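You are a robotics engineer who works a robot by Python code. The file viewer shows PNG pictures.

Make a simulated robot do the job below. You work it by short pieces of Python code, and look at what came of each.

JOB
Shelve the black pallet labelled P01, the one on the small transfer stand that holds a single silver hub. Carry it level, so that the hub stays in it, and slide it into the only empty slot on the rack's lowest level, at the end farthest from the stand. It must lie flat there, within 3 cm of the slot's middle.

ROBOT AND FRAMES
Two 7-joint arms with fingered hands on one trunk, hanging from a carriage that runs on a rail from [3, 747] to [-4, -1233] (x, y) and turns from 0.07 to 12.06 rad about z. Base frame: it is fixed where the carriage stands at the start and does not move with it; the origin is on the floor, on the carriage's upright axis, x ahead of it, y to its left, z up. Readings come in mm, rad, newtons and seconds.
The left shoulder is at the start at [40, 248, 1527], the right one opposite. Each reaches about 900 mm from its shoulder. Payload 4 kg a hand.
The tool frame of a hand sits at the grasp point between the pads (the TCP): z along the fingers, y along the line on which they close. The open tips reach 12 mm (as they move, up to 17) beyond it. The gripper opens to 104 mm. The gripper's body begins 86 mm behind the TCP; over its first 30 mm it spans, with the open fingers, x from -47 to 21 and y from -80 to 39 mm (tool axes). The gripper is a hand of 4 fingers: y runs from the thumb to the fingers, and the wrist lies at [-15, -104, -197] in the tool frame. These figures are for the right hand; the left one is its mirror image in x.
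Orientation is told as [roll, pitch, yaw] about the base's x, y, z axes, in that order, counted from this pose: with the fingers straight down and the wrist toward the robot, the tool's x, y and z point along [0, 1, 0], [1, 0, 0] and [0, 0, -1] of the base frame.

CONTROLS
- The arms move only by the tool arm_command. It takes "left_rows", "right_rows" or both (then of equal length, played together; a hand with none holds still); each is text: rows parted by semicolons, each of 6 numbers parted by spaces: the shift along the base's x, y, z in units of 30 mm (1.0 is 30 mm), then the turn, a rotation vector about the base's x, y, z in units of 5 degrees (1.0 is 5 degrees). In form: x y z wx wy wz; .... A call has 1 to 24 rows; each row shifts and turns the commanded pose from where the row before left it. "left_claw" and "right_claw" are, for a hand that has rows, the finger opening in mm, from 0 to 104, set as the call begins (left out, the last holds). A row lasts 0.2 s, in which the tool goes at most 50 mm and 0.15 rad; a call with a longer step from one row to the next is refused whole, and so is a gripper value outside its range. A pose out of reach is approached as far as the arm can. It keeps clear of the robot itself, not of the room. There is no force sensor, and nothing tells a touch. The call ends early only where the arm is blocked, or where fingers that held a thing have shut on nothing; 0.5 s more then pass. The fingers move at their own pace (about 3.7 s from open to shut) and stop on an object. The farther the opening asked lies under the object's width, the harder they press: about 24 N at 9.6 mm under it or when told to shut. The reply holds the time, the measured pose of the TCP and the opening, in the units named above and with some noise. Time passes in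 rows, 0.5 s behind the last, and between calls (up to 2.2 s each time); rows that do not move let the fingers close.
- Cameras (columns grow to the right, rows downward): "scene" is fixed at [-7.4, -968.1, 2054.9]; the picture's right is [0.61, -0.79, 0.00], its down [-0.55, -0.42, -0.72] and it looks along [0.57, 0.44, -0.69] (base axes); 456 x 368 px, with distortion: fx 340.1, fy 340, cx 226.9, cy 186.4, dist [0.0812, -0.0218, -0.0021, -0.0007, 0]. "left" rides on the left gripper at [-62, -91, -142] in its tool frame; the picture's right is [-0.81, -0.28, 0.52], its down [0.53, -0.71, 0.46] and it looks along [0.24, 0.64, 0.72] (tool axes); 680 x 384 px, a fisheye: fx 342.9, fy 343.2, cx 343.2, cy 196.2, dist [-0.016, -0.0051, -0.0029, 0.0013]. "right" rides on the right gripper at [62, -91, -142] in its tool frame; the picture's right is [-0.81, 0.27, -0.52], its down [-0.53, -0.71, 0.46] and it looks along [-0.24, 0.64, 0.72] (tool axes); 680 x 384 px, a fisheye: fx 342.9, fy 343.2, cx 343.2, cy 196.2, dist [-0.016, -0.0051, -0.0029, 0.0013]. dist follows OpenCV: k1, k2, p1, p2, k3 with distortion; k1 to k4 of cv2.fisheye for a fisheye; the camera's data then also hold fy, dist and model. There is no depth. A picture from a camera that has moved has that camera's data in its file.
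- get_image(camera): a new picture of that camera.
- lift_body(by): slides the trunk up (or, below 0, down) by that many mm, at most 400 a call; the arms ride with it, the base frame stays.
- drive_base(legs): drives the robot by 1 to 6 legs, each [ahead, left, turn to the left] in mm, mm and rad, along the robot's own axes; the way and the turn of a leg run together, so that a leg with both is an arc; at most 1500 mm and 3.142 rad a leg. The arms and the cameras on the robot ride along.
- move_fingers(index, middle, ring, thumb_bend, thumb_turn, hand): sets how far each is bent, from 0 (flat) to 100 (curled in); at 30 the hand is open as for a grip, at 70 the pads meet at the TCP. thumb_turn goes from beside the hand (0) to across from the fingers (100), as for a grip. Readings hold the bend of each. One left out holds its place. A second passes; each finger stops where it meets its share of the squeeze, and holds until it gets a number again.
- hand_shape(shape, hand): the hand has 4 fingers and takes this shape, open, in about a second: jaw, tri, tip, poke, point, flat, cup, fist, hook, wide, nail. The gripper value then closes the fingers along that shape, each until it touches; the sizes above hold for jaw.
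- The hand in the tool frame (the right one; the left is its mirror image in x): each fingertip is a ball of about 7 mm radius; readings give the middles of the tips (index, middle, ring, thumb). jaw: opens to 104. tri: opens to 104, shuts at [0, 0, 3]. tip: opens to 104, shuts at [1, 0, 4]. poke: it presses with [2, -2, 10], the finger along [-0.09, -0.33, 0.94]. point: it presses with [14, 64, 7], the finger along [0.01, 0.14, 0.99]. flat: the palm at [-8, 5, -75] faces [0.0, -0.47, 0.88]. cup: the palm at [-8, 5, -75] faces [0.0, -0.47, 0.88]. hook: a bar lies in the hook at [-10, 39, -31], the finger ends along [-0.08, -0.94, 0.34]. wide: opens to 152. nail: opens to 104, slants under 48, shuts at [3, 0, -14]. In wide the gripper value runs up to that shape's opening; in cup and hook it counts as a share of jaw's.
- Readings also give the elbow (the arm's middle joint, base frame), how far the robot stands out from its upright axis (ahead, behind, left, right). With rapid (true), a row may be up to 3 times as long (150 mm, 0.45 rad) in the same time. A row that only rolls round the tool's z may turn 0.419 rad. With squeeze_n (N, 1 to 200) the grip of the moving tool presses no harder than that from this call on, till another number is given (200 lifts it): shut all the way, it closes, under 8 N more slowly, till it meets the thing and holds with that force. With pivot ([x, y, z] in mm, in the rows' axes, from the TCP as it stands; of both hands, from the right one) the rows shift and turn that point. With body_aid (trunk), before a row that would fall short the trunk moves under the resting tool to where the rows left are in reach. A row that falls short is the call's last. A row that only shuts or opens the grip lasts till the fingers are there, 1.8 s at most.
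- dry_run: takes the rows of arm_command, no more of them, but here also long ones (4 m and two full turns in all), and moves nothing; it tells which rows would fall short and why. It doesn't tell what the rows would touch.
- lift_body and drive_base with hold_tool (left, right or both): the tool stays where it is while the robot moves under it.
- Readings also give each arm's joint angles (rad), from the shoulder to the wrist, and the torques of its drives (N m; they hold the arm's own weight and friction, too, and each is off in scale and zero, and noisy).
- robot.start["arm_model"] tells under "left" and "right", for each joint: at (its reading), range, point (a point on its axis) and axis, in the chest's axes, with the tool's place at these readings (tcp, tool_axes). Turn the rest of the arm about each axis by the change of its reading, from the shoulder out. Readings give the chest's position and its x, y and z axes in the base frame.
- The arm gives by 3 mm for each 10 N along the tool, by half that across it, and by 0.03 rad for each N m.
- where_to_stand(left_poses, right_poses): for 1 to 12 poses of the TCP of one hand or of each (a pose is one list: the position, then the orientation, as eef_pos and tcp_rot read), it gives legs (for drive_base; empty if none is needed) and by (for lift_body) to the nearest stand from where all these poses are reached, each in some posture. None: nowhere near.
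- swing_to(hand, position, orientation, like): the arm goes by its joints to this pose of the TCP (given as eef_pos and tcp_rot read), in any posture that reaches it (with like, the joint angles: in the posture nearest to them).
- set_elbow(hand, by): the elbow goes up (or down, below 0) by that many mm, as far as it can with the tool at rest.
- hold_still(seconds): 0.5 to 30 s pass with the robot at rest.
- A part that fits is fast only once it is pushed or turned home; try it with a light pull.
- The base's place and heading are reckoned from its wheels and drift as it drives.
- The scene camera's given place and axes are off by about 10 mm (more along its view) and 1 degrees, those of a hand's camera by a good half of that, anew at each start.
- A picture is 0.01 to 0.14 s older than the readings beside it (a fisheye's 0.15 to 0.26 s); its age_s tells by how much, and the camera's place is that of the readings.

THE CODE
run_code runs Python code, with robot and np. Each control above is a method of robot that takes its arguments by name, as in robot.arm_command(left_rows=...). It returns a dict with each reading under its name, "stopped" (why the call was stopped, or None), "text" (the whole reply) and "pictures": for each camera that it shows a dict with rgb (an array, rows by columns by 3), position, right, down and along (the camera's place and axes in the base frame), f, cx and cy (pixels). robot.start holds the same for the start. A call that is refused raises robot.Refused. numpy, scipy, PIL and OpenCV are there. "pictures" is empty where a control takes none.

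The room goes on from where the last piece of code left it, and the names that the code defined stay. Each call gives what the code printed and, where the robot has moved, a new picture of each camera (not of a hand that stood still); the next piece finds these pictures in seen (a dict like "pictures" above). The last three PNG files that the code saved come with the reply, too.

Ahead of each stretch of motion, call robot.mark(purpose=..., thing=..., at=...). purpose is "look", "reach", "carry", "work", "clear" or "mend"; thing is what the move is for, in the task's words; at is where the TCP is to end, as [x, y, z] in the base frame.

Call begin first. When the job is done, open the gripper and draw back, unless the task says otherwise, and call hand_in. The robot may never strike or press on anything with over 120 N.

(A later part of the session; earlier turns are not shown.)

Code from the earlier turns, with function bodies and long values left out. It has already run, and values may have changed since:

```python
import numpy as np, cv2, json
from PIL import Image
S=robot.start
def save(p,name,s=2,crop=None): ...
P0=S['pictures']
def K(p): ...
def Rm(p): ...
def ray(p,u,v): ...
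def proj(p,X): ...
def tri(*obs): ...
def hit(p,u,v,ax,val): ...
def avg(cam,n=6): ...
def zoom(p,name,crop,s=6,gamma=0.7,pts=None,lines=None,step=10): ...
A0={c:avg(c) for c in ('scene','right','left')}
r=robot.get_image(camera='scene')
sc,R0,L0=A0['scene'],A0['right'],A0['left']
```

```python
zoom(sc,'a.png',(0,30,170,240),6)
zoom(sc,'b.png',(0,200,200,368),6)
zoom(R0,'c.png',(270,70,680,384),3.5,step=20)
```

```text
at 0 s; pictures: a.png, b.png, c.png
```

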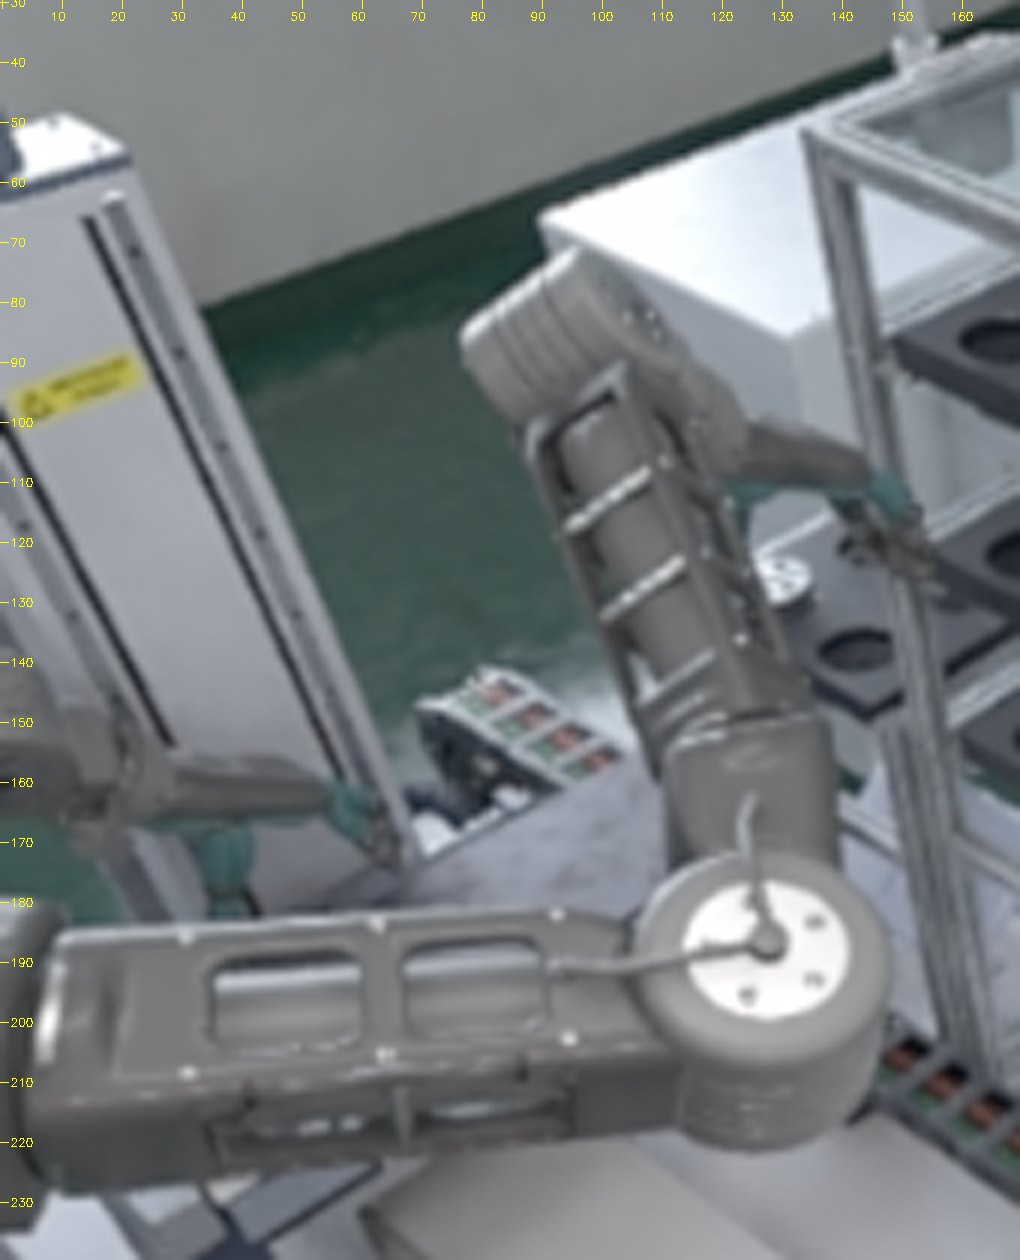

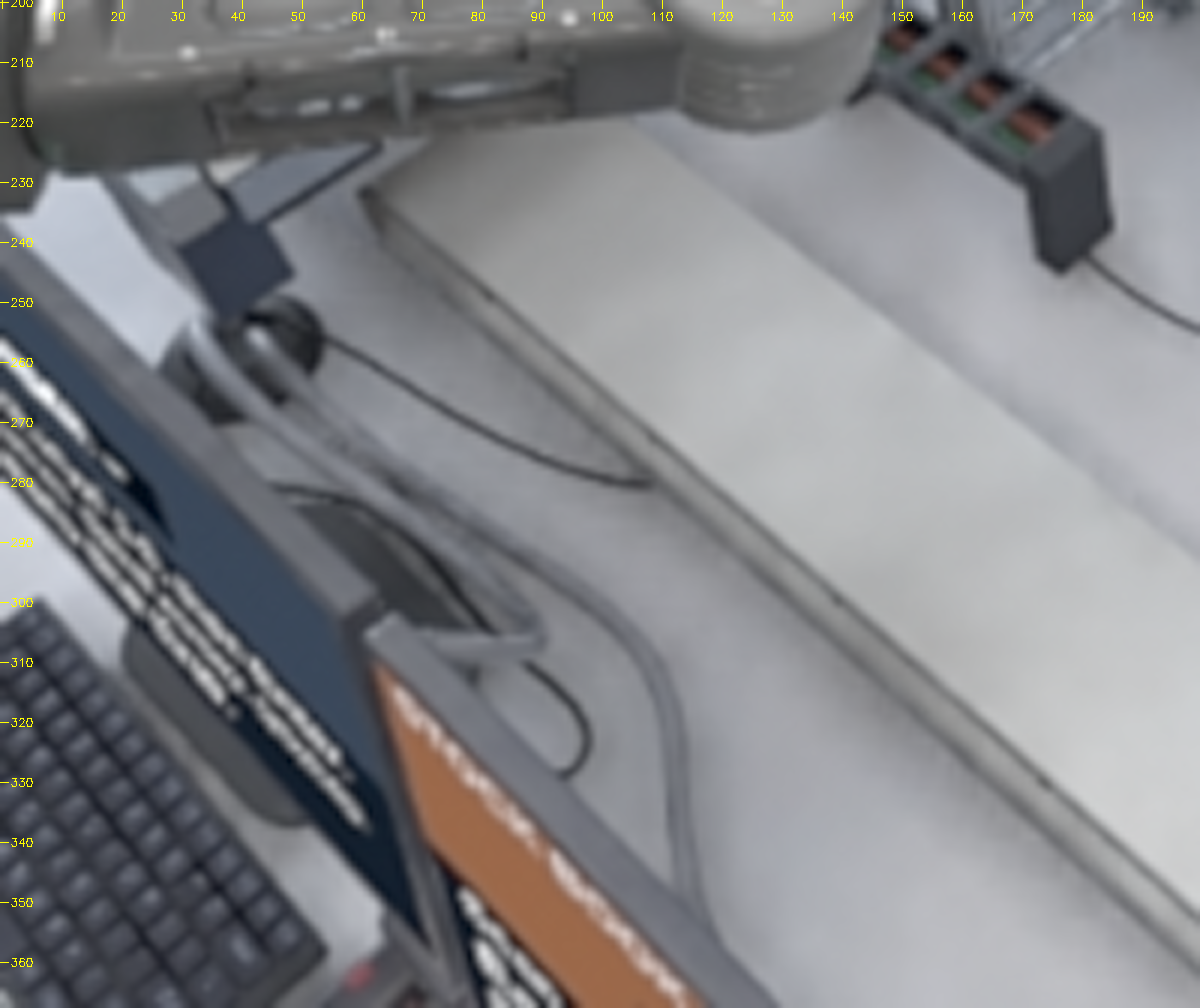

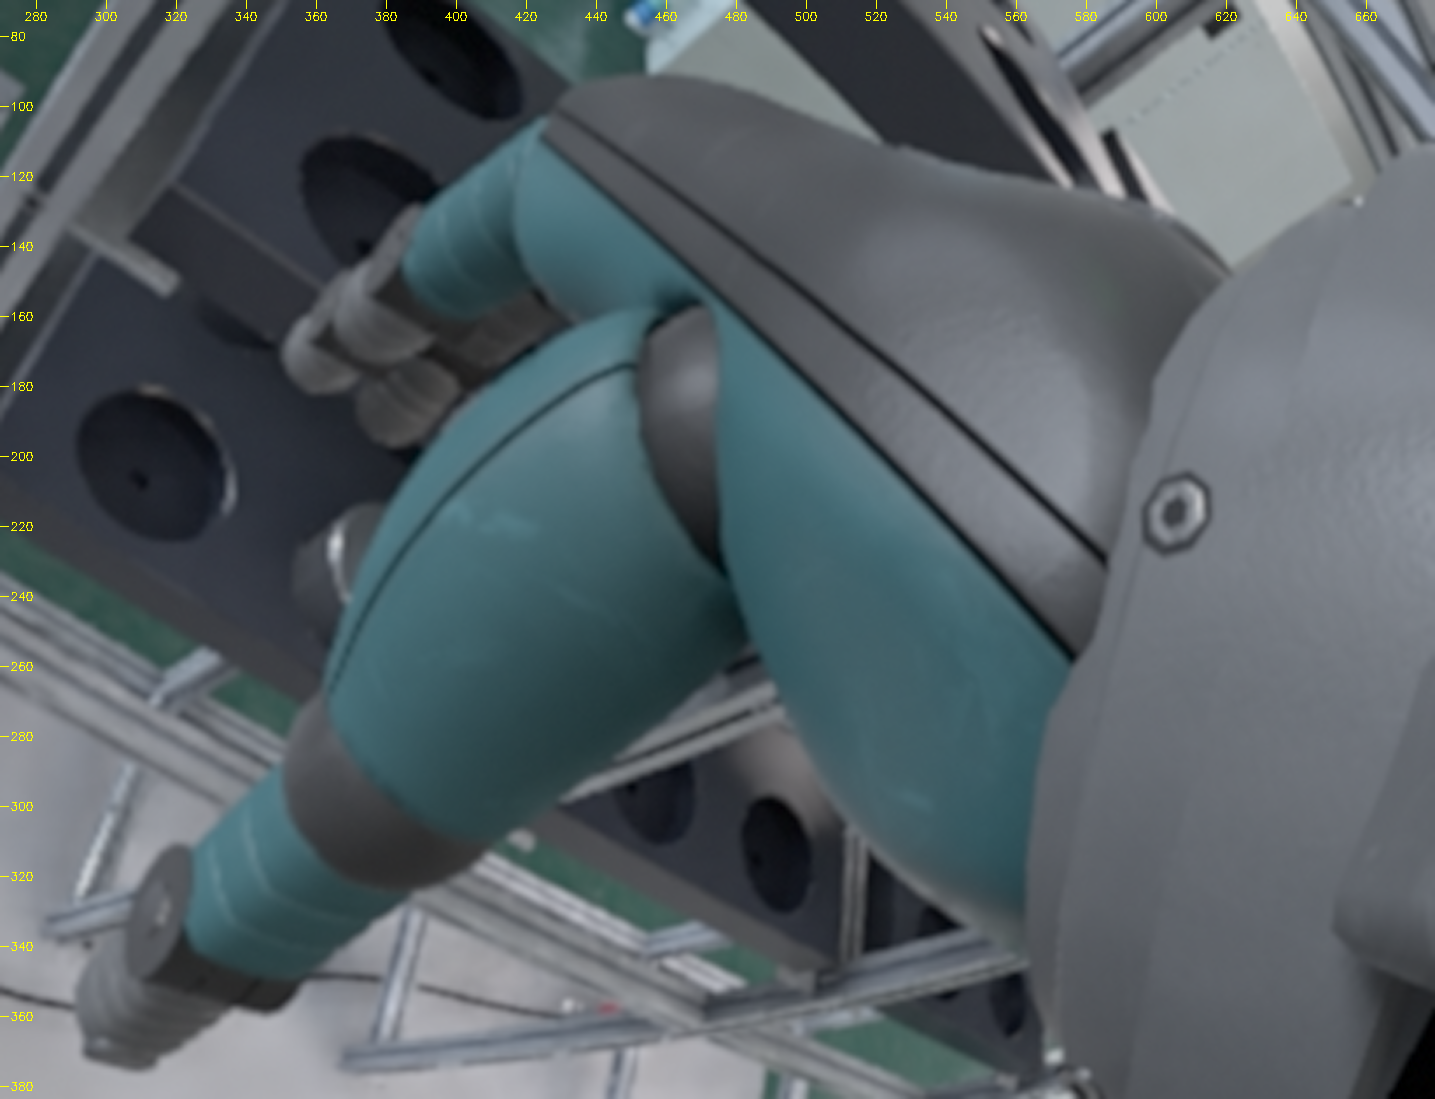

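```python
zoom(L0,'a.png',(440,0,680,384),4,step=20)
zoom(R0,'b.png',(0,100,300,384),4,step=20)
zoom(sc,'c.png',(120,20,320,170),7)
```

```text
at 0 s; pictures: a.png, b.png, c.png
```

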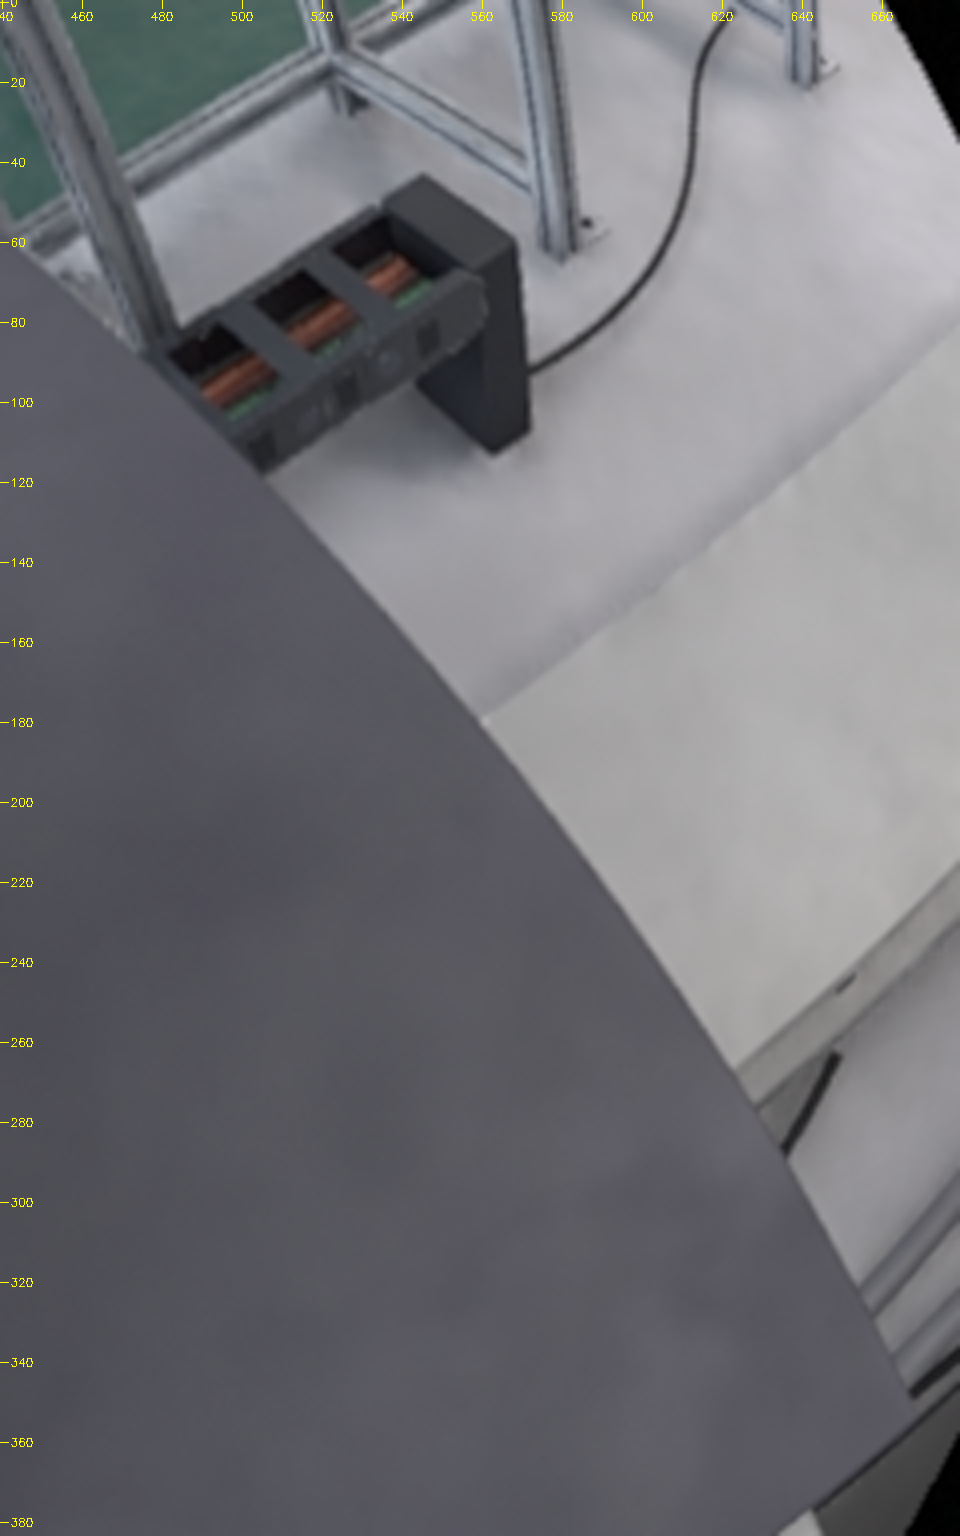

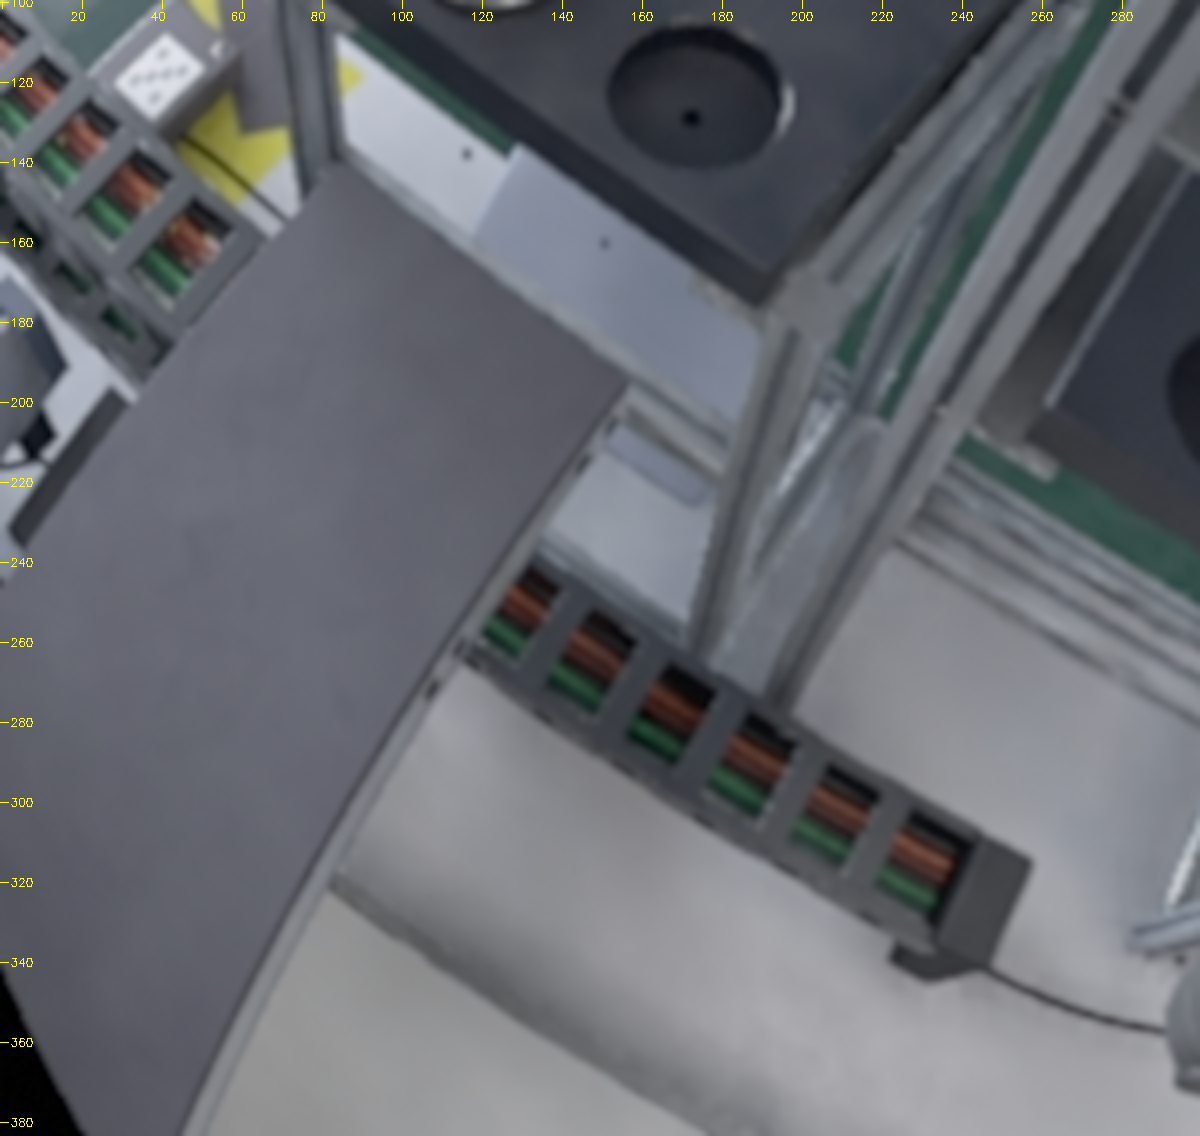

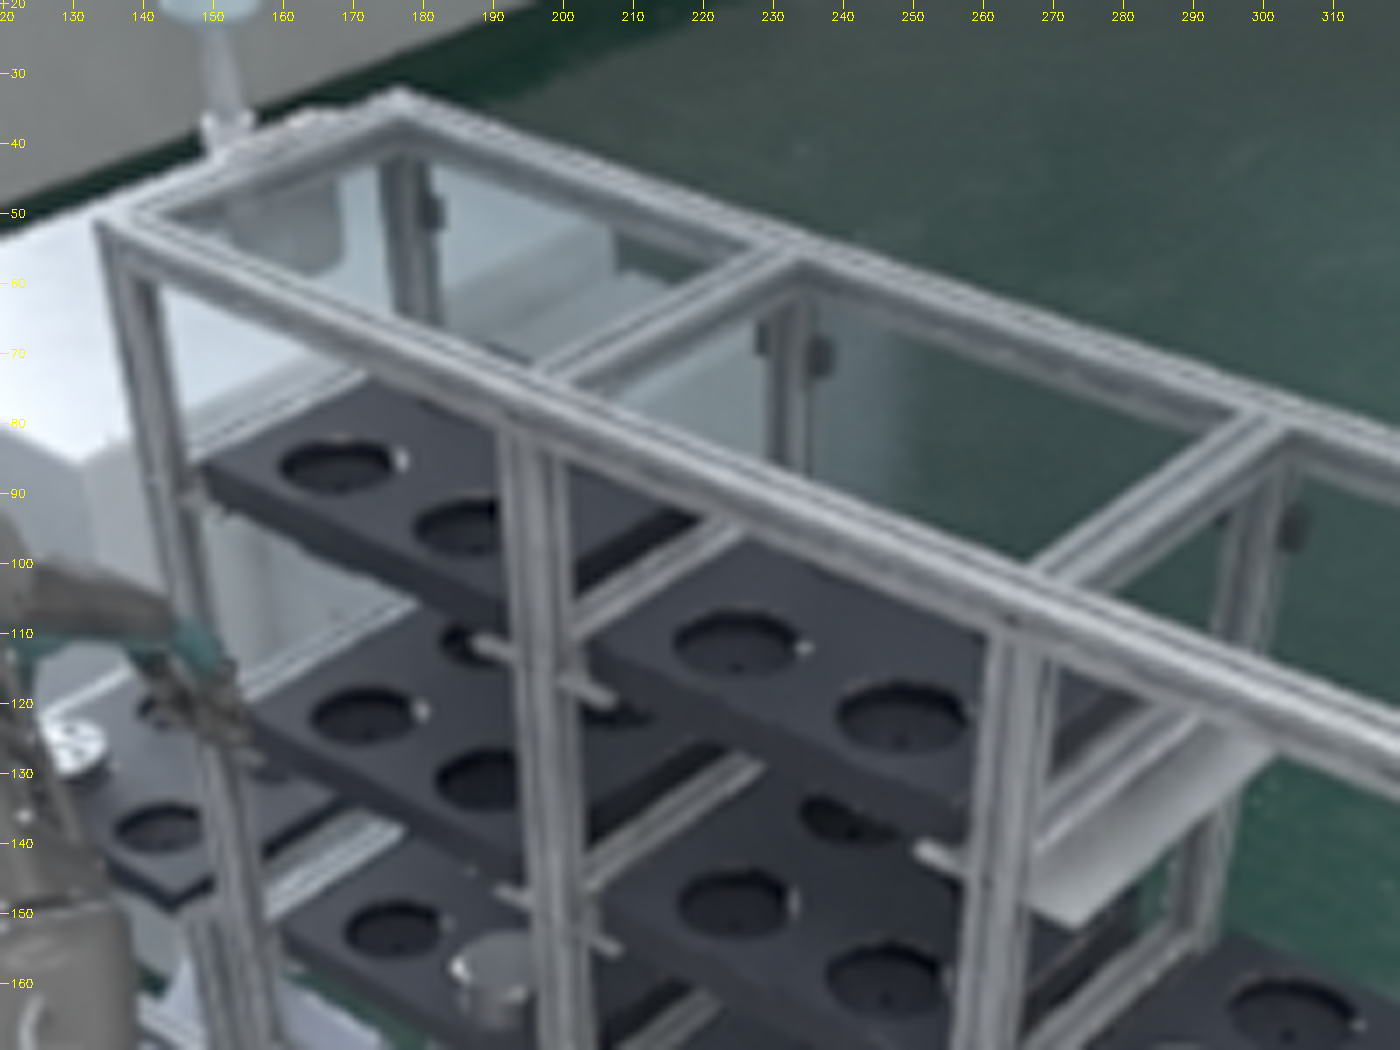

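```python
from scipy.optimize import least_squares
from scipy.spatial.transform import Rotation as Rot
PAR={}  # name:(init,sigma)
def par(n,v,s): PAR[n]=(v,s)
for c,(sr,st) in dict(scene=(0.012,10),right=(0.008,4.5),left=(0.008,4.5)).items():
    for i in range(3): par(f'{c}r{i}',0,sr); par(f'{c}t{i}',0,st*(1.6 if i==2 else 1))
for n,v,s in [('psi',-0.0035,0.01),('xr',690,100),('yc',-180,100),('pitch',250,100),('g',90,50),('z1',1175,100),('dz',120,50),('W',205,50),('D',180,50),('T',22,20),('px',90,30),('py',100,30),('X',790,100),('Y',115,100),('Z',1175,100),('yaw',0,0.05),('xp',785,100),('ztab',750,200),('ztop',1560,200),('plx',684,100),('plz',1085,100),('ply0',42,100),('ply1',186,100),('plx0',200,200)]: par(n,v,s)
def Wd(q,x,y,z):
    c,s=np.cos(q['psi']),np.sin(q['psi']); return np.array([700+c*(x-700)-s*y,s*(x-700)+c*y,z])
def rail(col,lev,side): return lambda q: Wd(q,q['xr'],q['yc']-(col-1)*q['pitch']+side*q['g'],q['z1']+(lev-1)*q['dz'])
def pock(col,lev,fx,side): return lambda q: Wd(q,q['xp']+fx*q['px']/2,q['yc']-(col-1)*q['pitch']+side*q['py']/2,q['z1']+(lev-1)*q['dz']+q['T'])
def pal(a,b,c,kind='c'):
    def f(q):
        x,y=(a*q['D']/2,b*q['W']/2) if kind=='c' else (a*q['px']/2,b*q['py']/2)
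        C,S_=np.cos(q['yaw']),np.sin(q['yaw']); return np.array([q['X']+C*x-S_*y,q['Y']+S_*x+C*y,q['Z']-c*q['T']])
    return f
def free(n,X0):
    for i in range(3): par(f'{n}{i}',X0[i],500)
    return lambda q: np.array([q[f'{n}{i}'] for i in range(3)])
IM={'s0':('scene',sc),'r0':('right',R0),'l0':('left',L0)}
def corr(p,c,q):
    R=Rm(p); U,_,Vt=np.linalg.svd(R); R=U@Vt
    R2=R@Rot.from_rotvec([q[f'{c}r{i}'] for i in range(3)]).as_matrix()
    o=dict(p); o['position']=p['position']+R@np.array([q[f'{c}t{i}'] for i in range(3)]); o['right'],o['down'],o['along']=R2.T; return o
OBS=[]
def ob(im,uv,f,s=1.0,name=''): OBS.append((im,np.array(uv,float),f,s,name))
for k,uv in {(2,1,1):(209.5,184.5),(2,1,-1):(246.5,206.5),(3,1,1):(265.5,217),(3,1,-1):(310.5,243.5),(4,1,1):(334.5,257.5),(4,1,-1):(392.5,291),(1,2,-1):(190.5,146.5),(2,2,1):(208,154.5),(2,2,-1):(248,176.3),(3,2,1):(269.3,186.5),(3,2,-1):(319.5,213.5),(4,2,1):(353,230.3),(4,2,-1):(409,259),(1,3,-1):(187.5,110.5),(2,3,1):(207.5,119),(2,3,-1):(250.5,140),(3,3,1):(273,151),(3,3,-1):(330,177),(4,3,1):(360.7,190),(4,3,-1):(437.5,224.5)}.items(): ob('s0',uv,rail(*k),0.8,str(k))
for k,uv in {(1,1,1):(264,216),(1,2,1):(321,149),(1,3,1):(430.5,25)}.items(): ob('r0',uv,rail(*k),1,str(k))
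for k,uv in {(1,1,-1,1):(176.2,152.3),(1,2,-1,1):(172,121.7),(1,3,-1,1):(168.3,86),(2,1,-1,1):(224.5,179.2),(2,1,-1,-1):(244.5,189.8),(2,2,-1,1):(225,148.5),(2,2,-1,-1):(246.5,159.7),(2,3,-1,1):(225.2,111.5),(2,3,-1,-1):(249,122),(3,1,-1,1):(283.3,211.3),(3,1,-1,-1):(307,224.7),(3,2,1,1):(304.7,164.6)}.items(): ob('s0',uv,pock(*k),1.2,'p'+str(k))
for k,uv in {(1,1,-1,1):(314,201.7),(1,2,1,1):(398.5,84),(2,1,-1,-1):(491.5,313.5)}.items(): ob('r0',uv,pock(*k),2.5,'p'+str(k))
for im,uv,k in [('r0',(78.5,85.5),(-1,1,0)),('l0',(224.5,38.5),(-1,1,0)),('r0',(79.5,97),(-1,1,1)),('l0',(235.5,50.5),(-1,1,1)),('r0',(191,167.5),(-1,-1,0)),('s0',(144,147),(-1,-1,0)),('r0',(189,177),(-1,-1,1)),('r0',(257,94),(1,-1,0)),('r0',(160,28),(1,1,0))]: ob(im,uv,pal(*k),1.3,'c'+str(k))
for im,uv,k in [('r0',(174.7,123),(-1,-1,0)),('s0',(143,137.7),(-1,-1,0)),('r0',(215,83.7),(1,-1,0)),('r0',(168.8,53.7),(1,1,0))]: ob(im,uv,pal(*k,'p'),0.8,'pp'+str(k))
ob('r0',(84.5,140),lambda q:Wd(q,q['plx'],q['ply1'],q['plz']),1.2,'plL');ob('l0',(282,64),OBS[-1][2],1,'plL')
ob('r0',(157,196),lambda q:Wd(q,q['plx'],q['ply0'],q['plz']),1.2,'plR');ob('l0',(372,3),OBS[-1][2],1.5,'plR')
ob('l0',(669,353),lambda q:Wd(q,q['plx0'],q['ply0'],q['plz']),1.5,'plN')
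f=free('ch',[690,-200,860]);ob('r0',(257.5,315),f,1,'ch');ob('l0',(545,43),f,1,'ch');ob('s0',(183,221.5),f,1,'ch')
f=free('ci',[640,-200,860]);ob('r0',(246,341),f,1,'ci');ob('l0',(568.5,60),f,1,'ci');ob('s0',(174,228),f,1,'ci')
f=free('cj',[640,-200,760]);ob('r0',(232,345),f,1,'cj');ob('l0',(572,107),f,1,'cj');ob('s0',(176.5,245.5),f,1,'cj')
f=free('bm',[500,0,800]);ob('r0',(293.5,339.5),f,1,'bolt');ob('l0',(586,55),f,1,'bolt');ob('s0',(209,248.7),f,1,'bolt')
def fit(verbose=True):
    names=list(PAR); x0=np.array([PAR[n][0] for n in names],float); sg=np.array([PAR[n][1] for n in names],float)
    def res(z):
        q=dict(zip(names,x0+z*sg)); cams={k:camq(k,q) for k in IM}
        return np.concatenate([z]+[(proj(cams[im],f(q))[0]-uv)/s for im,uv,f,s,n in OBS])
    r=least_squares(res,np.zeros(len(names)),loss='soft_l1',f_scale=2)
    q=dict(zip(names,x0+r.x*sg)); sd=np.sqrt(np.diag(np.linalg.inv(r.jac.T@r.jac)))*sg
    if verbose:
        print('; '.join(f"{n}={q[n]:.4g}±{s:.2g}" if abs(q[n])<1 else f"{n}={q[n]:.1f}±{s:.1f}" for n,s in zip(names,sd)))
        e=r.fun[len(names):].reshape(-1,2); print('rms',np.sqrt((e**2).mean()))
        for o,a in zip(OBS,e):
            if np.linalg.norm(a)>2: print(o[0],o[4],o[1],(a*o[3]).round(1))
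    return q
def camq(k,q): return corr(IM[k][1],IM[k][0],q)
Q=fit()
```

```text
scener0=-0.002944±0.0048; scenet0=4.2±7.7; scener1=-0.001262±0.0047; scenet1=-1.3±6.6; scener2=-0.01284±0.0046; scenet2=-8.8±12.6; rightr0=-0.003469±0.0052; rightt0=-1.6±3.8; rightr1=-0.004656±0.0051; rightt1=6.1±4.5; rightr2=-0.0001346±0.005; rightt2=0.0202±4.9; leftr0=0.004335±0.0061; leftt0=-4.8±4.2; leftr1=-0.007927±0.0065; leftt1=-2.7±4.3; leftr2=-0.0003363±0.0055; leftt2=3.2±5.3; psi=-0.009598±0.0051; xr=692.0±6.1; yc=-181.2±4.3; pitch=256.6±2.9; g=86.7±1.1; z1=1169.3±6.0; dz=145.2±1.8; W=205.4±3.1; D=177.0±3.4; T=23.1±1.4; px=98.3±2.2; py=92.5±1.7; X=783.1±7.5; Y=113.7±4.6; Z=1169.0±6.0; yaw=-0.01172±0.009; xp=784.3±7.1; ztab=750.0±200.0; ztop=1560.0±200.0; plx=669.5±6.4; plz=1097.1±6.3; ply0=41.6±4.2; ply1=182.6±5.0; plx0=227.9±4.8; ch0=667.8±6.8; ch1=-202.0±4.9; ch2=869.3±9.1; ci0=608.3±6.3; ci1=-202.0±4.8; ci2=867.9±9.0; cj0=608.8±6.7; cj1=-202.8±5.0; cj2=746.4±10.7; bm0=688.6±7.4; bm1=-333.1±6.0; bm2=751.7±10.9
rms 0.9789646897061637
s0 (4, 2, 1) [353.  230.3] [-6.6 -2.9]
s0 (4, 2, -1) [409. 259.] [2.7 2.3]
r0 c(1, -1, 0) [257.  94.] [ 1.  -2.9]
at 0 s; pictures: none, as the robot has not moved
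```

```python
OBS[:]=[o for o in OBS if o[4] not in ('(4, 2, 1)','(4, 2, -1)')]
Q=fit(False)
cs,cr,cl=[camq(k,Q) for k in ('s0','r0','l0')]
print('stand post FL top', [hit(cr,u,v,2,1169) for u,v in [(65.5,84),(75,75.5),(82,80),(72.5,89.5)]], tri((cr,65.5,84),(cl,213.5,54)))
print('stand post FR top', [hit(cr,u,v,2,1169) for u,v in [(191,178),(200,167),(214,176),(205,187)]])
print('stand post BR top', [hit(cr,u,v,2,1169) for u,v in [(267,88),(277,95),(271,102),(261,95)]])
print('rack posts (x=692)',[hit(cs,u,v,0,692) for u,v in [(133,51),(142,88),(201,245),(206,248),(247,276),(252,279),(300,313),(305,315),(365,360),(369,362)]])
print('crossbar front (x=692)',[hit(cs,u,v,0,692) for u,v in [(322,278),(350,295),(382,315),(320,266),(350,283)]])
print('crossbar back (x=870)',[hit(cs,u,v,0,870) for u,v in [(322,278),(350,295),(382,315),(330,268),(350,279),(355,234),(355,241),(400,265)]])
print('crossbar right cam (x=692)',[hit(cr,u,v,0,692) for u,v in [(238,213),(230,225),(222,236),(350,285),(350,300)]])
print('crossbar right cam (x=870)',[hit(cr,u,v,0,870) for u,v in [(238,213),(230,225),(222,236),(350,285),(350,300)]])
print('crossbar left cam (x=870)',[hit(cl,u,v,0,870) for u,v in [(445,57),(520,13),(522,20)]])
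for z in (1050,1100,1150,1200): print('monitor top',z,[hit(cs,u,v,2,z) for u,v in [(0,236),(62,299),(65,302),(130,367)]])
print('keyboard',[hit(cs,u,v,2,765) for u,v in [(6,299),(54,358)]],'mon base',[hit(cs,u,v,2,760) for u,v in [(21,305),(47,337),(50,282),(75,302)]])
for y in (200,250,300): print('tower',y,[hit(cs,u,v,1,y) for u,v in [(22,56),(0,62),(69,172)]],[hit(cl,u,v,1,y) for u,v in [(8,35),(150,146),(72,101),(219,352),(291,365)]])
def box(x0,x1,y0,y1,z0,z1,col=(255,0,0)):
    L=[]
    for y in (y0,y1):
        for z in (z0,z1): L.append(((x0,y,z),(x1,y,z),col))
    for x in (x0,x1):
        for z in (z0,z1): L.append(((x,y0,z),(x,y1,z),col))
        for y in (y0,y1): L.append(((x,y,z0),(x,y,z1),col))
    return L
q=Q
L=[]
for col in (3,4):
  for lev in (1,2,3):
    for s in (1,-1):
        a=rail(col,lev,s)(q);L.append((a,a+[180,0,0]))
for i in range(5):
    a=Wd(q,692,q['yc']-(i-.5)*q['pitch'],750);L.append((a,a+[0,0,860],(0,255,0)))
zoom(cs,'a.png',(120,20,456,368),4,lines=L,step=20)
print(rail(4,1,1)(q),rail(4,1,-1)(q))
```

```text
stand post FL top [array([ 684.4,  235. , 1169. ]), array([ 704. ,  236.1, 1169. ]), array([ 705. ,  220.7, 1169. ]), array([ 684.3,  218.4, 1169. ])] (array([ 686.5,  238.8, 1165.7]), [0.8, 0.8])
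stand post FR top [array([ 680.7,    4.6, 1169. ]), array([ 700.5,    4. , 1169. ]), array([ 700.8,  -16.7, 1169. ]), array([ 681.1,  -15.6, 1169. ])]
stand post BR top [array([ 888.2,    2.6, 1169. ]), array([ 887.4,  -17. , 1169. ]), array([ 866.1,  -16.7, 1169. ]), array([ 866.9,    2.3, 1169. ])]
rack posts (x=692) [array([ 692. ,  -35.5, 1588. ]), array([ 692. ,  -46. , 1461.4]), array([ 692. , -279.5,  727.9]), array([ 692. , -311.2,  731. ]), array([ 692. , -550.1,  730.1]), array([ 692. , -576.8,  733.2]), array([ 692. , -814.4,  725.5]), array([ 692. , -835.1,  735.6]), array([  692. , -1084.3,   712.6]), array([  692. , -1097.6,   717.6])]
crossbar front (x=692) [array([ 692. , -847.9, 1023.5]), array([ 692. , -946.9, 1024.1]), array([  692. , -1050.4,  1022.2]), array([ 692. , -829. , 1078.1]), array([ 692. , -931.7, 1082. ])]
crossbar back (x=870) [array([ 870. , -815.5,  759.8]), array([ 870. , -939.6,  760.6]), array([  870. , -1069.4,   758.2]), array([ 870. , -831.1,  852.1]), array([ 870. , -914.5,  856.5]), array([ 870. , -867.6, 1103.3]), array([ 870. , -876.6, 1070.4]), array([  870. , -1031.6,  1068.8])]
crossbar right cam (x=692) [array([ 692. ,  -65.8, 1140.4]), array([ 692. ,  -65.3, 1100.2]), array([ 692. ,  -63.8, 1055.9]), array([ 692. , -249.5, 1127.6]), array([ 692. , -277.6, 1085.2])]
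crossbar right cam (x=870) [array([870. , -70.2, 825.9]), array([870. , -69.4, 752.6]), array([870. , -66.6, 671.7]), array([ 870. , -405.3,  802.6]), array([ 870. , -456.6,  725.2])]
crossbar left cam (x=870) [array([870. , -69.1, 801.9]), array([ 870. , -298. ,  796.5]), array([ 870. , -298.4,  775.1])]
monitor top 1050 [array([ 109.1,  145.3, 1050. ]), array([ 102.1, -244.2, 1050. ]), array([ 102. , -260.3, 1050. ]), array([ 102.1, -564.3, 1050. ])]
monitor top 1100 [array([ 103.3,   89.8, 1100. ]), array([  96.6, -280.4, 1100. ]), array([  96.5, -295.7, 1100. ]), array([  96.6, -584.7, 1100. ])]
monitor top 1150 [array([  97.5,   34.3, 1150. ]), array([  91.2, -316.6, 1150. ]), array([  91.1, -331.1, 1150. ]), array([  91.2, -605. , 1150. ])]
monitor top 1200 [array([  91.7,  -21.1, 1200. ]), array([  85.7, -352.8, 1200. ]), array([  85.6, -366.5, 1200. ]), array([  85.7, -625.4, 1200. ])]
keyboard [array([  2.7, 133.8, 765. ]), array([  -7.6, -215. ,  765. ])] mon base [array([ 24.5,  67.9, 760. ]), array([  17.1, -125.7,  760. ]), array([146.9,  72.4, 760. ]), array([157.1, -86. , 760. ])]
tower 200 [array([ 447.2,  200. , 1581.3]), array([ 380.4,  200. , 1583.8]), array([ 436.7,  200. , 1102.5])] [array([ 392.9,  200. , 1322.4]), array([ 391.8,  200. , 1232.8]), array([ 385.2,  200. , 1276.2]), array([ 305.9,  200. , 1194.9]), array([ 305.9,  200. , 1154.1])]
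tower 250 [array([ 466.6,  250. , 1561. ]), array([ 396.9,  250. , 1563.6]), array([ 455.6,  250. , 1061.8])] [array([ 463.3,  250. , 1348.4]), array([ 461.5,  250. , 1210.1]), array([ 451.4,  250. , 1277.1]), array([ 329.1,  250. , 1151.6]), array([ 329. ,  250. , 1088.6])]
tower 300 [array([ 485.9,  300. , 1540.6]), array([ 413.4,  300. , 1543.3]), array([ 474.5,  300. , 1021. ])] [array([ 533.6,  300. , 1374.4]), array([ 531.3,  300. , 1187.4]), array([ 517.6,  300. , 1278. ]), array([ 352.2,  300. , 1108.4]), array([ 352.1,  300. , 1023.2])]
[ 682.64397082 -862.85775993 1170.37559025] [  680.88693344 -1037.66134817  1170.37559025]
at 0 s; pictures: a.png
```

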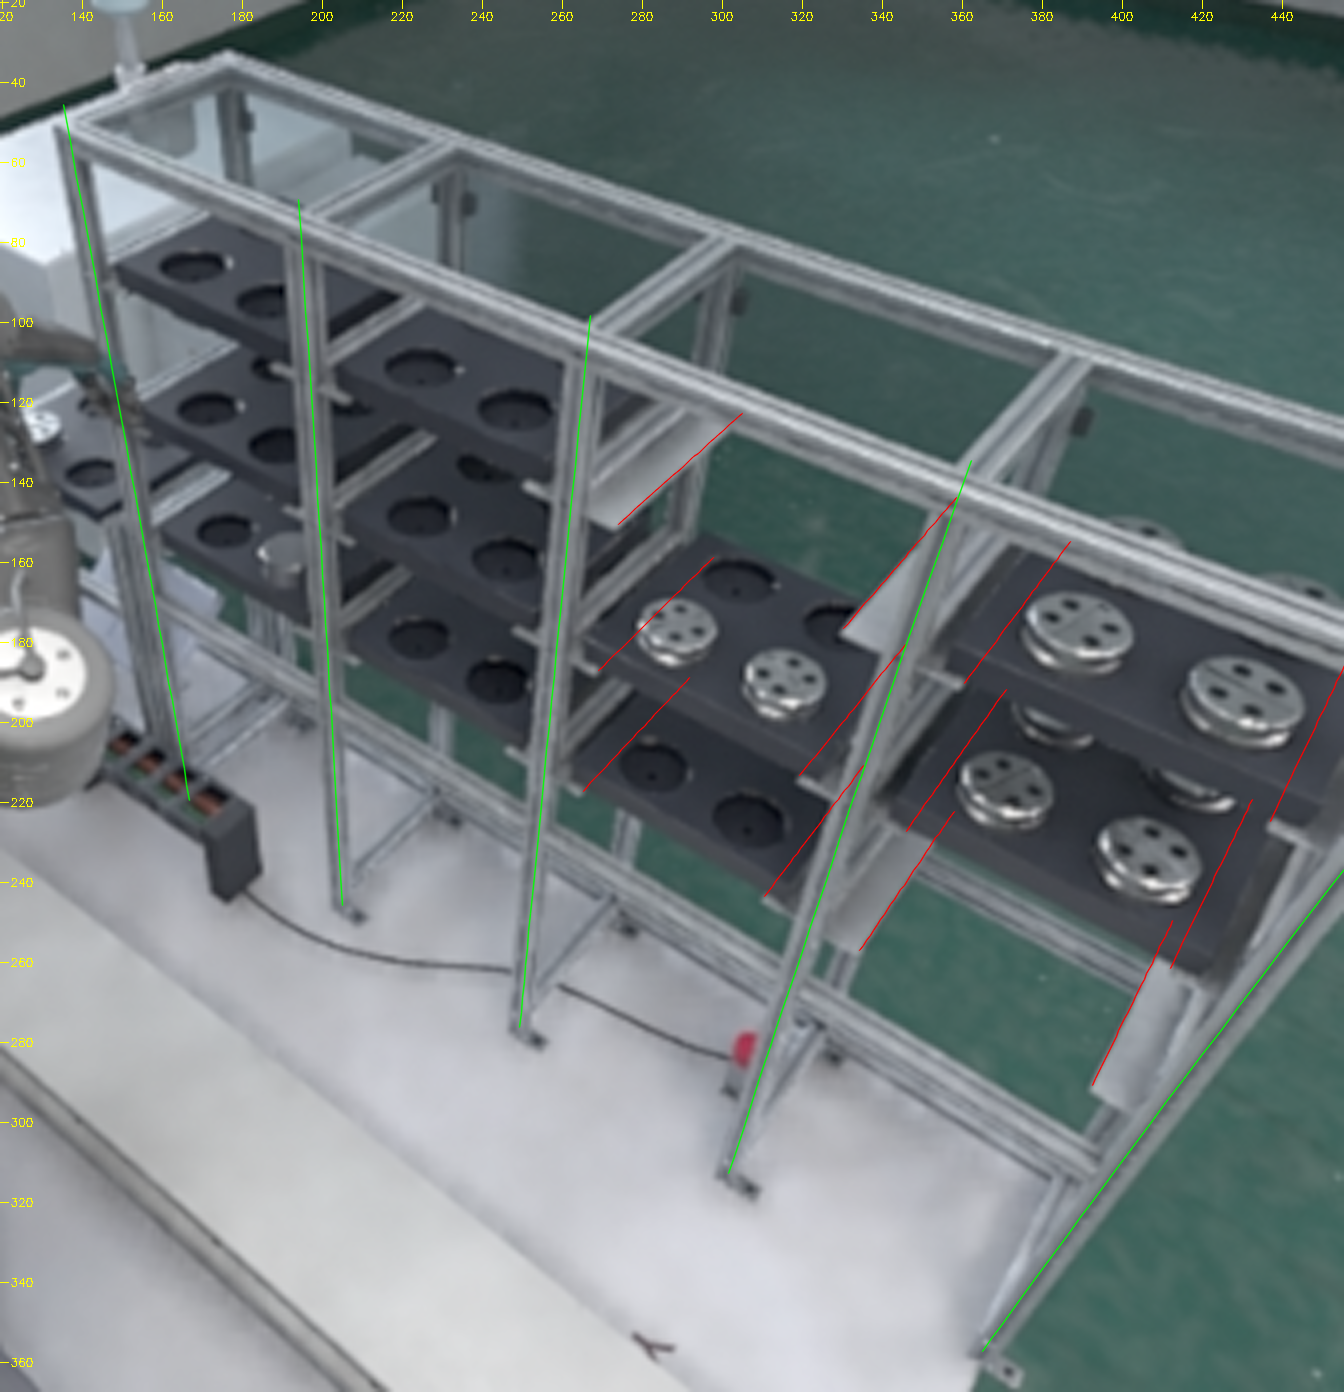

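```python
AM=S['arm_model']
R00=np.array([[0,1,0],[1,0,0],[0,0,-1.]]).T
def rpy2R(r): return Rot.from_euler('xyz',r).as_matrix()@R00
def R2rpy(R): return Rot.from_matrix(R@R00.T).as_euler('xyz')
def fk(h,qj,chest=np.array([0,0,1527.])):
    m=AM[h];R=np.eye(3);t=np.zeros(3);pts=[];axs=[]
    for i in range(7):
        p=np.array(m['point'][i]);a=np.array(m['axis'][i]);a=a/np.linalg.norm(a)
        pts.append(R@p+t+chest);axs.append(R@a)
        Ri=Rot.from_rotvec(a*(qj[i]-m['at'][i])).as_matrix()
        t=R@(p-Ri@p)+t;R=R@Ri
    return R@np.array(m['tcp'])+t+chest,R@np.array(m['tool_axes']).T,np.array(pts),np.array(axs)
def ik(h,p,R,q0,chest,w=1.0,elb=None):
    rg=np.array(AM[h]['range'])
    def f(x):
        P,RR,pts,_=fk(h,x,chest)
        r=[P-p,300*Rot.from_matrix(RR@R.T).as_rotvec(),w*(x-q0)]
        if elb is not None: r.append([0.05*(pts[3][1]-elb)])
        return np.concatenate(r)
    r=least_squares(f,np.clip(q0,rg[:,0]+1e-3,rg[:,1]-1e-3),bounds=(rg[:,0],rg[:,1]))
    return r.x,np.linalg.norm(r.fun[:6])
# hand geometry out of the right hand's picture
Pt=np.array(S['right_eef_pos']);Rt=rpy2R(S['right_tcp_rot'])
def totool(p,Pt,Rt):
    o=dict(p);o['position']=Rt.T@(p['position']-Pt)
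    for k in('right','down','along'):o[k]=Rt.T@p[k]
    return o
ct=totool(cr,Pt,Rt);st=totool(cs,Pt,Rt)
print('tips px',proj(ct,S['right_fingertips']).round(1),proj(st,S['right_fingertips']).round(1))
for n,uv,x in [('MCP',(428,132),13),('PIP',(392,148),10),('DIP',(372,160),8),('tip',(360,173),6),('tCMC',(455,205),5),('tMCP',(380,298),2),('tIP',(332,337),0),('ttip',(305,360),0)]: print(n,hit(ct,*uv,0,x))
for n,uv in [('palm top',(123,100)),('knuckle',(146,107)),('pip',(153,115)),('x',(155,122)),('wrist',(77,86)),('w2',(96,71))]: print(n,hit(st,*uv,0,-10))
_,_,pts,axs=fk('right',S['right_joint angles'])
_,_,ptl,axl=fk('left',S['left_joint angles'])
tips=np.array(S['right_fingertips'])@Rt.T+Pt
tipl=np.array(S['left_fingertips'])@rpy2R(S['left_tcp_rot']).T+S['left_eef_pos']
zoom(cs,'a.png',(0,60,170,210),8,pts=np.vstack([pts,tips,ptl,tipl,cl['position'],cr['position']]))
def Rpalm(phi,yaw=0,roll=0):
    f=np.radians(phi);R=np.array([[0,-1,0],[np.sin(f),0,-np.cos(f)],[np.cos(f),0,np.sin(f)]]).T
    return Rot.from_euler('xz',[roll,yaw],degrees=True).as_matrix()@R
print(R2rpy(Rpalm(35)))
for ry in (0,-80,-130):
  for cz in (1527,1450):
    for x in (560,712):
      for q0 in ([0,0.1,-0.2,1.6,-0.1,0,-2.7],[0,0.1,-0.2,1.6,1.5,0,1.5],[0,0.1,-0.2,1.6,-1.5,0,-1.5]):
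        ch=np.array([0,ry,cz]);qq,e=ik('left',np.array([x,120,1185]),Rpalm(35),np.array(q0),ch)
        print(ry,cz,x,qq.round(2),round(e,1),fk('left',qq,ch)[2][[3,5]].round().tolist())
```

```text
tips px [[365.2 169.5]
 [385.1 182.2]
 [408.7 194. ]
 [313.  352.4]] [[145.8 122. ]
 [149.3 123.5]
 [152.6 124.4]
 [120.5 137.4]]
MCP [ 13.   18.4 -70.3]
PIP [ 10.   41.2 -35.6]
DIP [ 8.  54.5 -9.5]
tip [ 6.  57.5  7.8]
tCMC [  5.  -22.3 -80.5]
tMCP [  2.  -43.3 -44.6]
tIP [  0.  -53.2 -12.7]
ttip [ -0.  -62.7   6.6]
palm top [ -10.   -22.5 -123.3]
knuckle [-10.   58.8 -62. ]
pip [-10.   82.  -19.8]
x [-10.   85.5  10.6]
wrist [ -10.  -151.  -220.1]
w2 [ -10.   -84.6 -238.3]
[3.14159265 0.95993109 0.        ]
0 1527 560 [-0.26 -0.4  -0.05  1.69 -0.54  0.09 -3.  ] 3.6 [[-7.0, 120.0, 1231.0], [338.0, 109.0, 1158.0]]
0 1527 560 [-0.19 -0.07 -0.32  1.69  1.42  0.31  1.61] 0.0 [[7.0, 217.0, 1204.0], [339.0, 105.0, 1157.0]]
0 1527 560 [-0.18 -0.04 -0.34  1.68 -1.7  -0.34 -1.54] 0.0 [[9.0, 223.0, 1203.0], [339.0, 105.0, 1157.0]]
0 1527 712 [ 0.26 -0.4   0.18  1.18 -0.58  0.13 -3.  ] 7.0 [[148.0, 126.0, 1245.0], [490.0, 113.0, 1159.0]]
0 1527 712 [ 0.3  -0.07 -0.32  1.16  1.38  0.33  1.81] 0.0 [[162.0, 215.0, 1227.0], [491.0, 105.0, 1157.0]]
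0 1527 712 [ 0.3  -0.06 -0.35  1.16 -1.72 -0.35 -1.34] 0.0 [[164.0, 220.0, 1227.0], [491.0, 105.0, 1157.0]]
0 1450 560 [-0.28 -0.38 -0.16  1.91 -0.55 -0.13 -3.  ] 0.0 [[-14.0, 123.0, 1154.0], [339.0, 105.0, 1157.0]]
0 1450 560 [-0.16  0.03 -0.41  1.91  2.    0.46  1.08] 0.0 [[16.0, 245.0, 1125.0], [339.0, 105.0, 1157.0]]
0 1450 560 [-0.15  0.05 -0.43  1.91 -1.15 -0.48 -2.04] 0.0 [[19.0, 252.0, 1125.0], [339.0, 105.0, 1157.0]]
0 1450 712 [ 0.23 -0.4   0.05  1.4  -0.58 -0.09 -2.96] 0.0 [[138.0, 123.0, 1166.0], [491.0, 105.0, 1157.0]]
0 1450 712 [ 0.28 -0.06 -0.32  1.4   2.02  0.36  1.14] 0.0 [[156.0, 218.0, 1147.0], [491.0, 105.0, 1157.0]]
0 1450 712 [ 0.29 -0.04 -0.35  1.4  -1.12 -0.38 -1.98] 0.0 [[159.0, 225.0, 1147.0], [491.0, 105.0, 1157.0]]
-80 1527 560 [-0.25 -0.18 -0.03  1.76 -0.35  0.03 -2.97] 0.0 [[-10.0, 109.0, 1210.0], [339.0, 105.0, 1157.0]]
-80 1527 560 [-0.23  0.03 -0.19  1.76  1.5   0.19  1.63] 0.0 [[-5.0, 171.0, 1204.0], [339.0, 105.0, 1157.0]]
-80 1527 560 [-0.23  0.05 -0.21  1.76 -1.61 -0.21 -1.52] 0.0 [[-3.0, 179.0, 1204.0], [339.0, 105.0, 1157.0]]
-80 1527 712 [ 0.23 -0.19  0.08  1.24 -0.35  0.07 -3.  ] 0.0 [[144.0, 108.0, 1224.0], [491.0, 105.0, 1157.0]]
-80 1527 712 [ 0.26  0.05 -0.25  1.24  1.44  0.23  1.84] 0.0 [[151.0, 178.0, 1221.0], [491.0, 105.0, 1157.0]]
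-80 1527 712 [ 0.26  0.07 -0.28  1.24 -1.67 -0.25 -1.31] 0.0 [[152.0, 183.0, 1221.0], [491.0, 105.0, 1157.0]]
-80 1450 560 [-0.26 -0.12 -0.11  1.98 -0.4  -0.2  -2.89] 0.0 [[-13.0, 127.0, 1131.0], [339.0, 105.0, 1157.0]]
-80 1450 560 [-0.16  0.28 -0.36  1.98  2.16  0.47  1.17] 0.0 [[17.0, 248.0, 1135.0], [339.0, 105.0, 1157.0]]
-80 1450 560 [-0.16  0.3  -0.37  1.98 -0.99 -0.49 -1.95] 0.0 [[19.0, 254.0, 1136.0], [339.0, 105.0, 1157.0]]
-80 1450 712 [ 0.21 -0.13 -0.04  1.48 -0.4  -0.17 -2.86] 0.0 [[139.0, 125.0, 1142.0], [491.0, 105.0, 1157.0]]
-80 1450 712 [ 0.28  0.19 -0.38  1.48  2.22  0.38  1.19] 0.0 [[157.0, 220.0, 1150.0], [491.0, 105.0, 1157.0]]
-80 1450 712 [ 0.29  0.21 -0.4   1.48 -0.93 -0.4  -1.92] 0.0 [[159.0, 225.0, 1152.0], [491.0, 105.0, 1157.0]]
-130 1527 560 [-0.25 -0.04 -0.    1.77 -0.29  0.01 -2.89] 0.0 [[-11.0, 105.0, 1205.0], [339.0, 105.0, 1157.0]]
-130 1527 560 [-0.24  0.11 -0.11  1.77  1.52  0.13  1.7 ] 0.0 [[-8.0, 149.0, 1206.0], [339.0, 105.0, 1157.0]]
-130 1527 560 [-0.24  0.13 -0.13  1.77 -1.59 -0.16 -1.45] 0.0 [[-7.0, 157.0, 1207.0], [339.0, 105.0, 1157.0]]
-130 1527 712 [ 0.23 -0.05  0.03  1.26 -0.28  0.05 -2.92] 0.0 [[143.0, 103.0, 1218.0], [491.0, 105.0, 1157.0]]
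-130 1527 712 [ 0.25  0.16 -0.25  1.26  1.44  0.19  1.92] 0.0 [[148.0, 162.0, 1223.0], [491.0, 105.0, 1157.0]]
-130 1527 712 [ 0.25  0.17 -0.27  1.26 -1.67 -0.21 -1.23] 0.0 [[149.0, 166.0, 1224.0], [491.0, 105.0, 1157.0]]
-130 1450 560 [-0.26  0.03 -0.06  2.   -0.29 -0.21 -2.83] 0.0 [[-12.0, 127.0, 1128.0], [339.0, 105.0, 1157.0]]
-130 1450 560 [-0.19  0.42 -0.3   2.    2.21  0.45  1.25] 0.0 [[14.0, 242.0, 1150.0], [339.0, 105.0, 1157.0]]
-130 1450 560 [-0.18  0.44 -0.31  2.   -0.94 -0.46 -1.87] 0.0 [[15.0, 247.0, 1152.0], [339.0, 105.0, 1157.0]]
-130 1450 712 [ 0.21  0.03 -0.06  1.5  -0.29 -0.18 -2.82] 0.0 [[139.0, 125.0, 1139.0], [491.0, 105.0, 1157.0]]
-130 1450 712 [ 0.28  0.33 -0.39  1.5   2.28  0.36  1.27] 0.0 [[155.0, 213.0, 1160.0], [491.0, 105.0, 1157.0]]
-130 1450 712 [ 0.29  0.35 -0.41  1.5  -0.87 -0.37 -1.85] 0.0 [[156.0, 217.0, 1162.0], [491.0, 105.0, 1157.0]]
at 0 s; pictures: a.png
```

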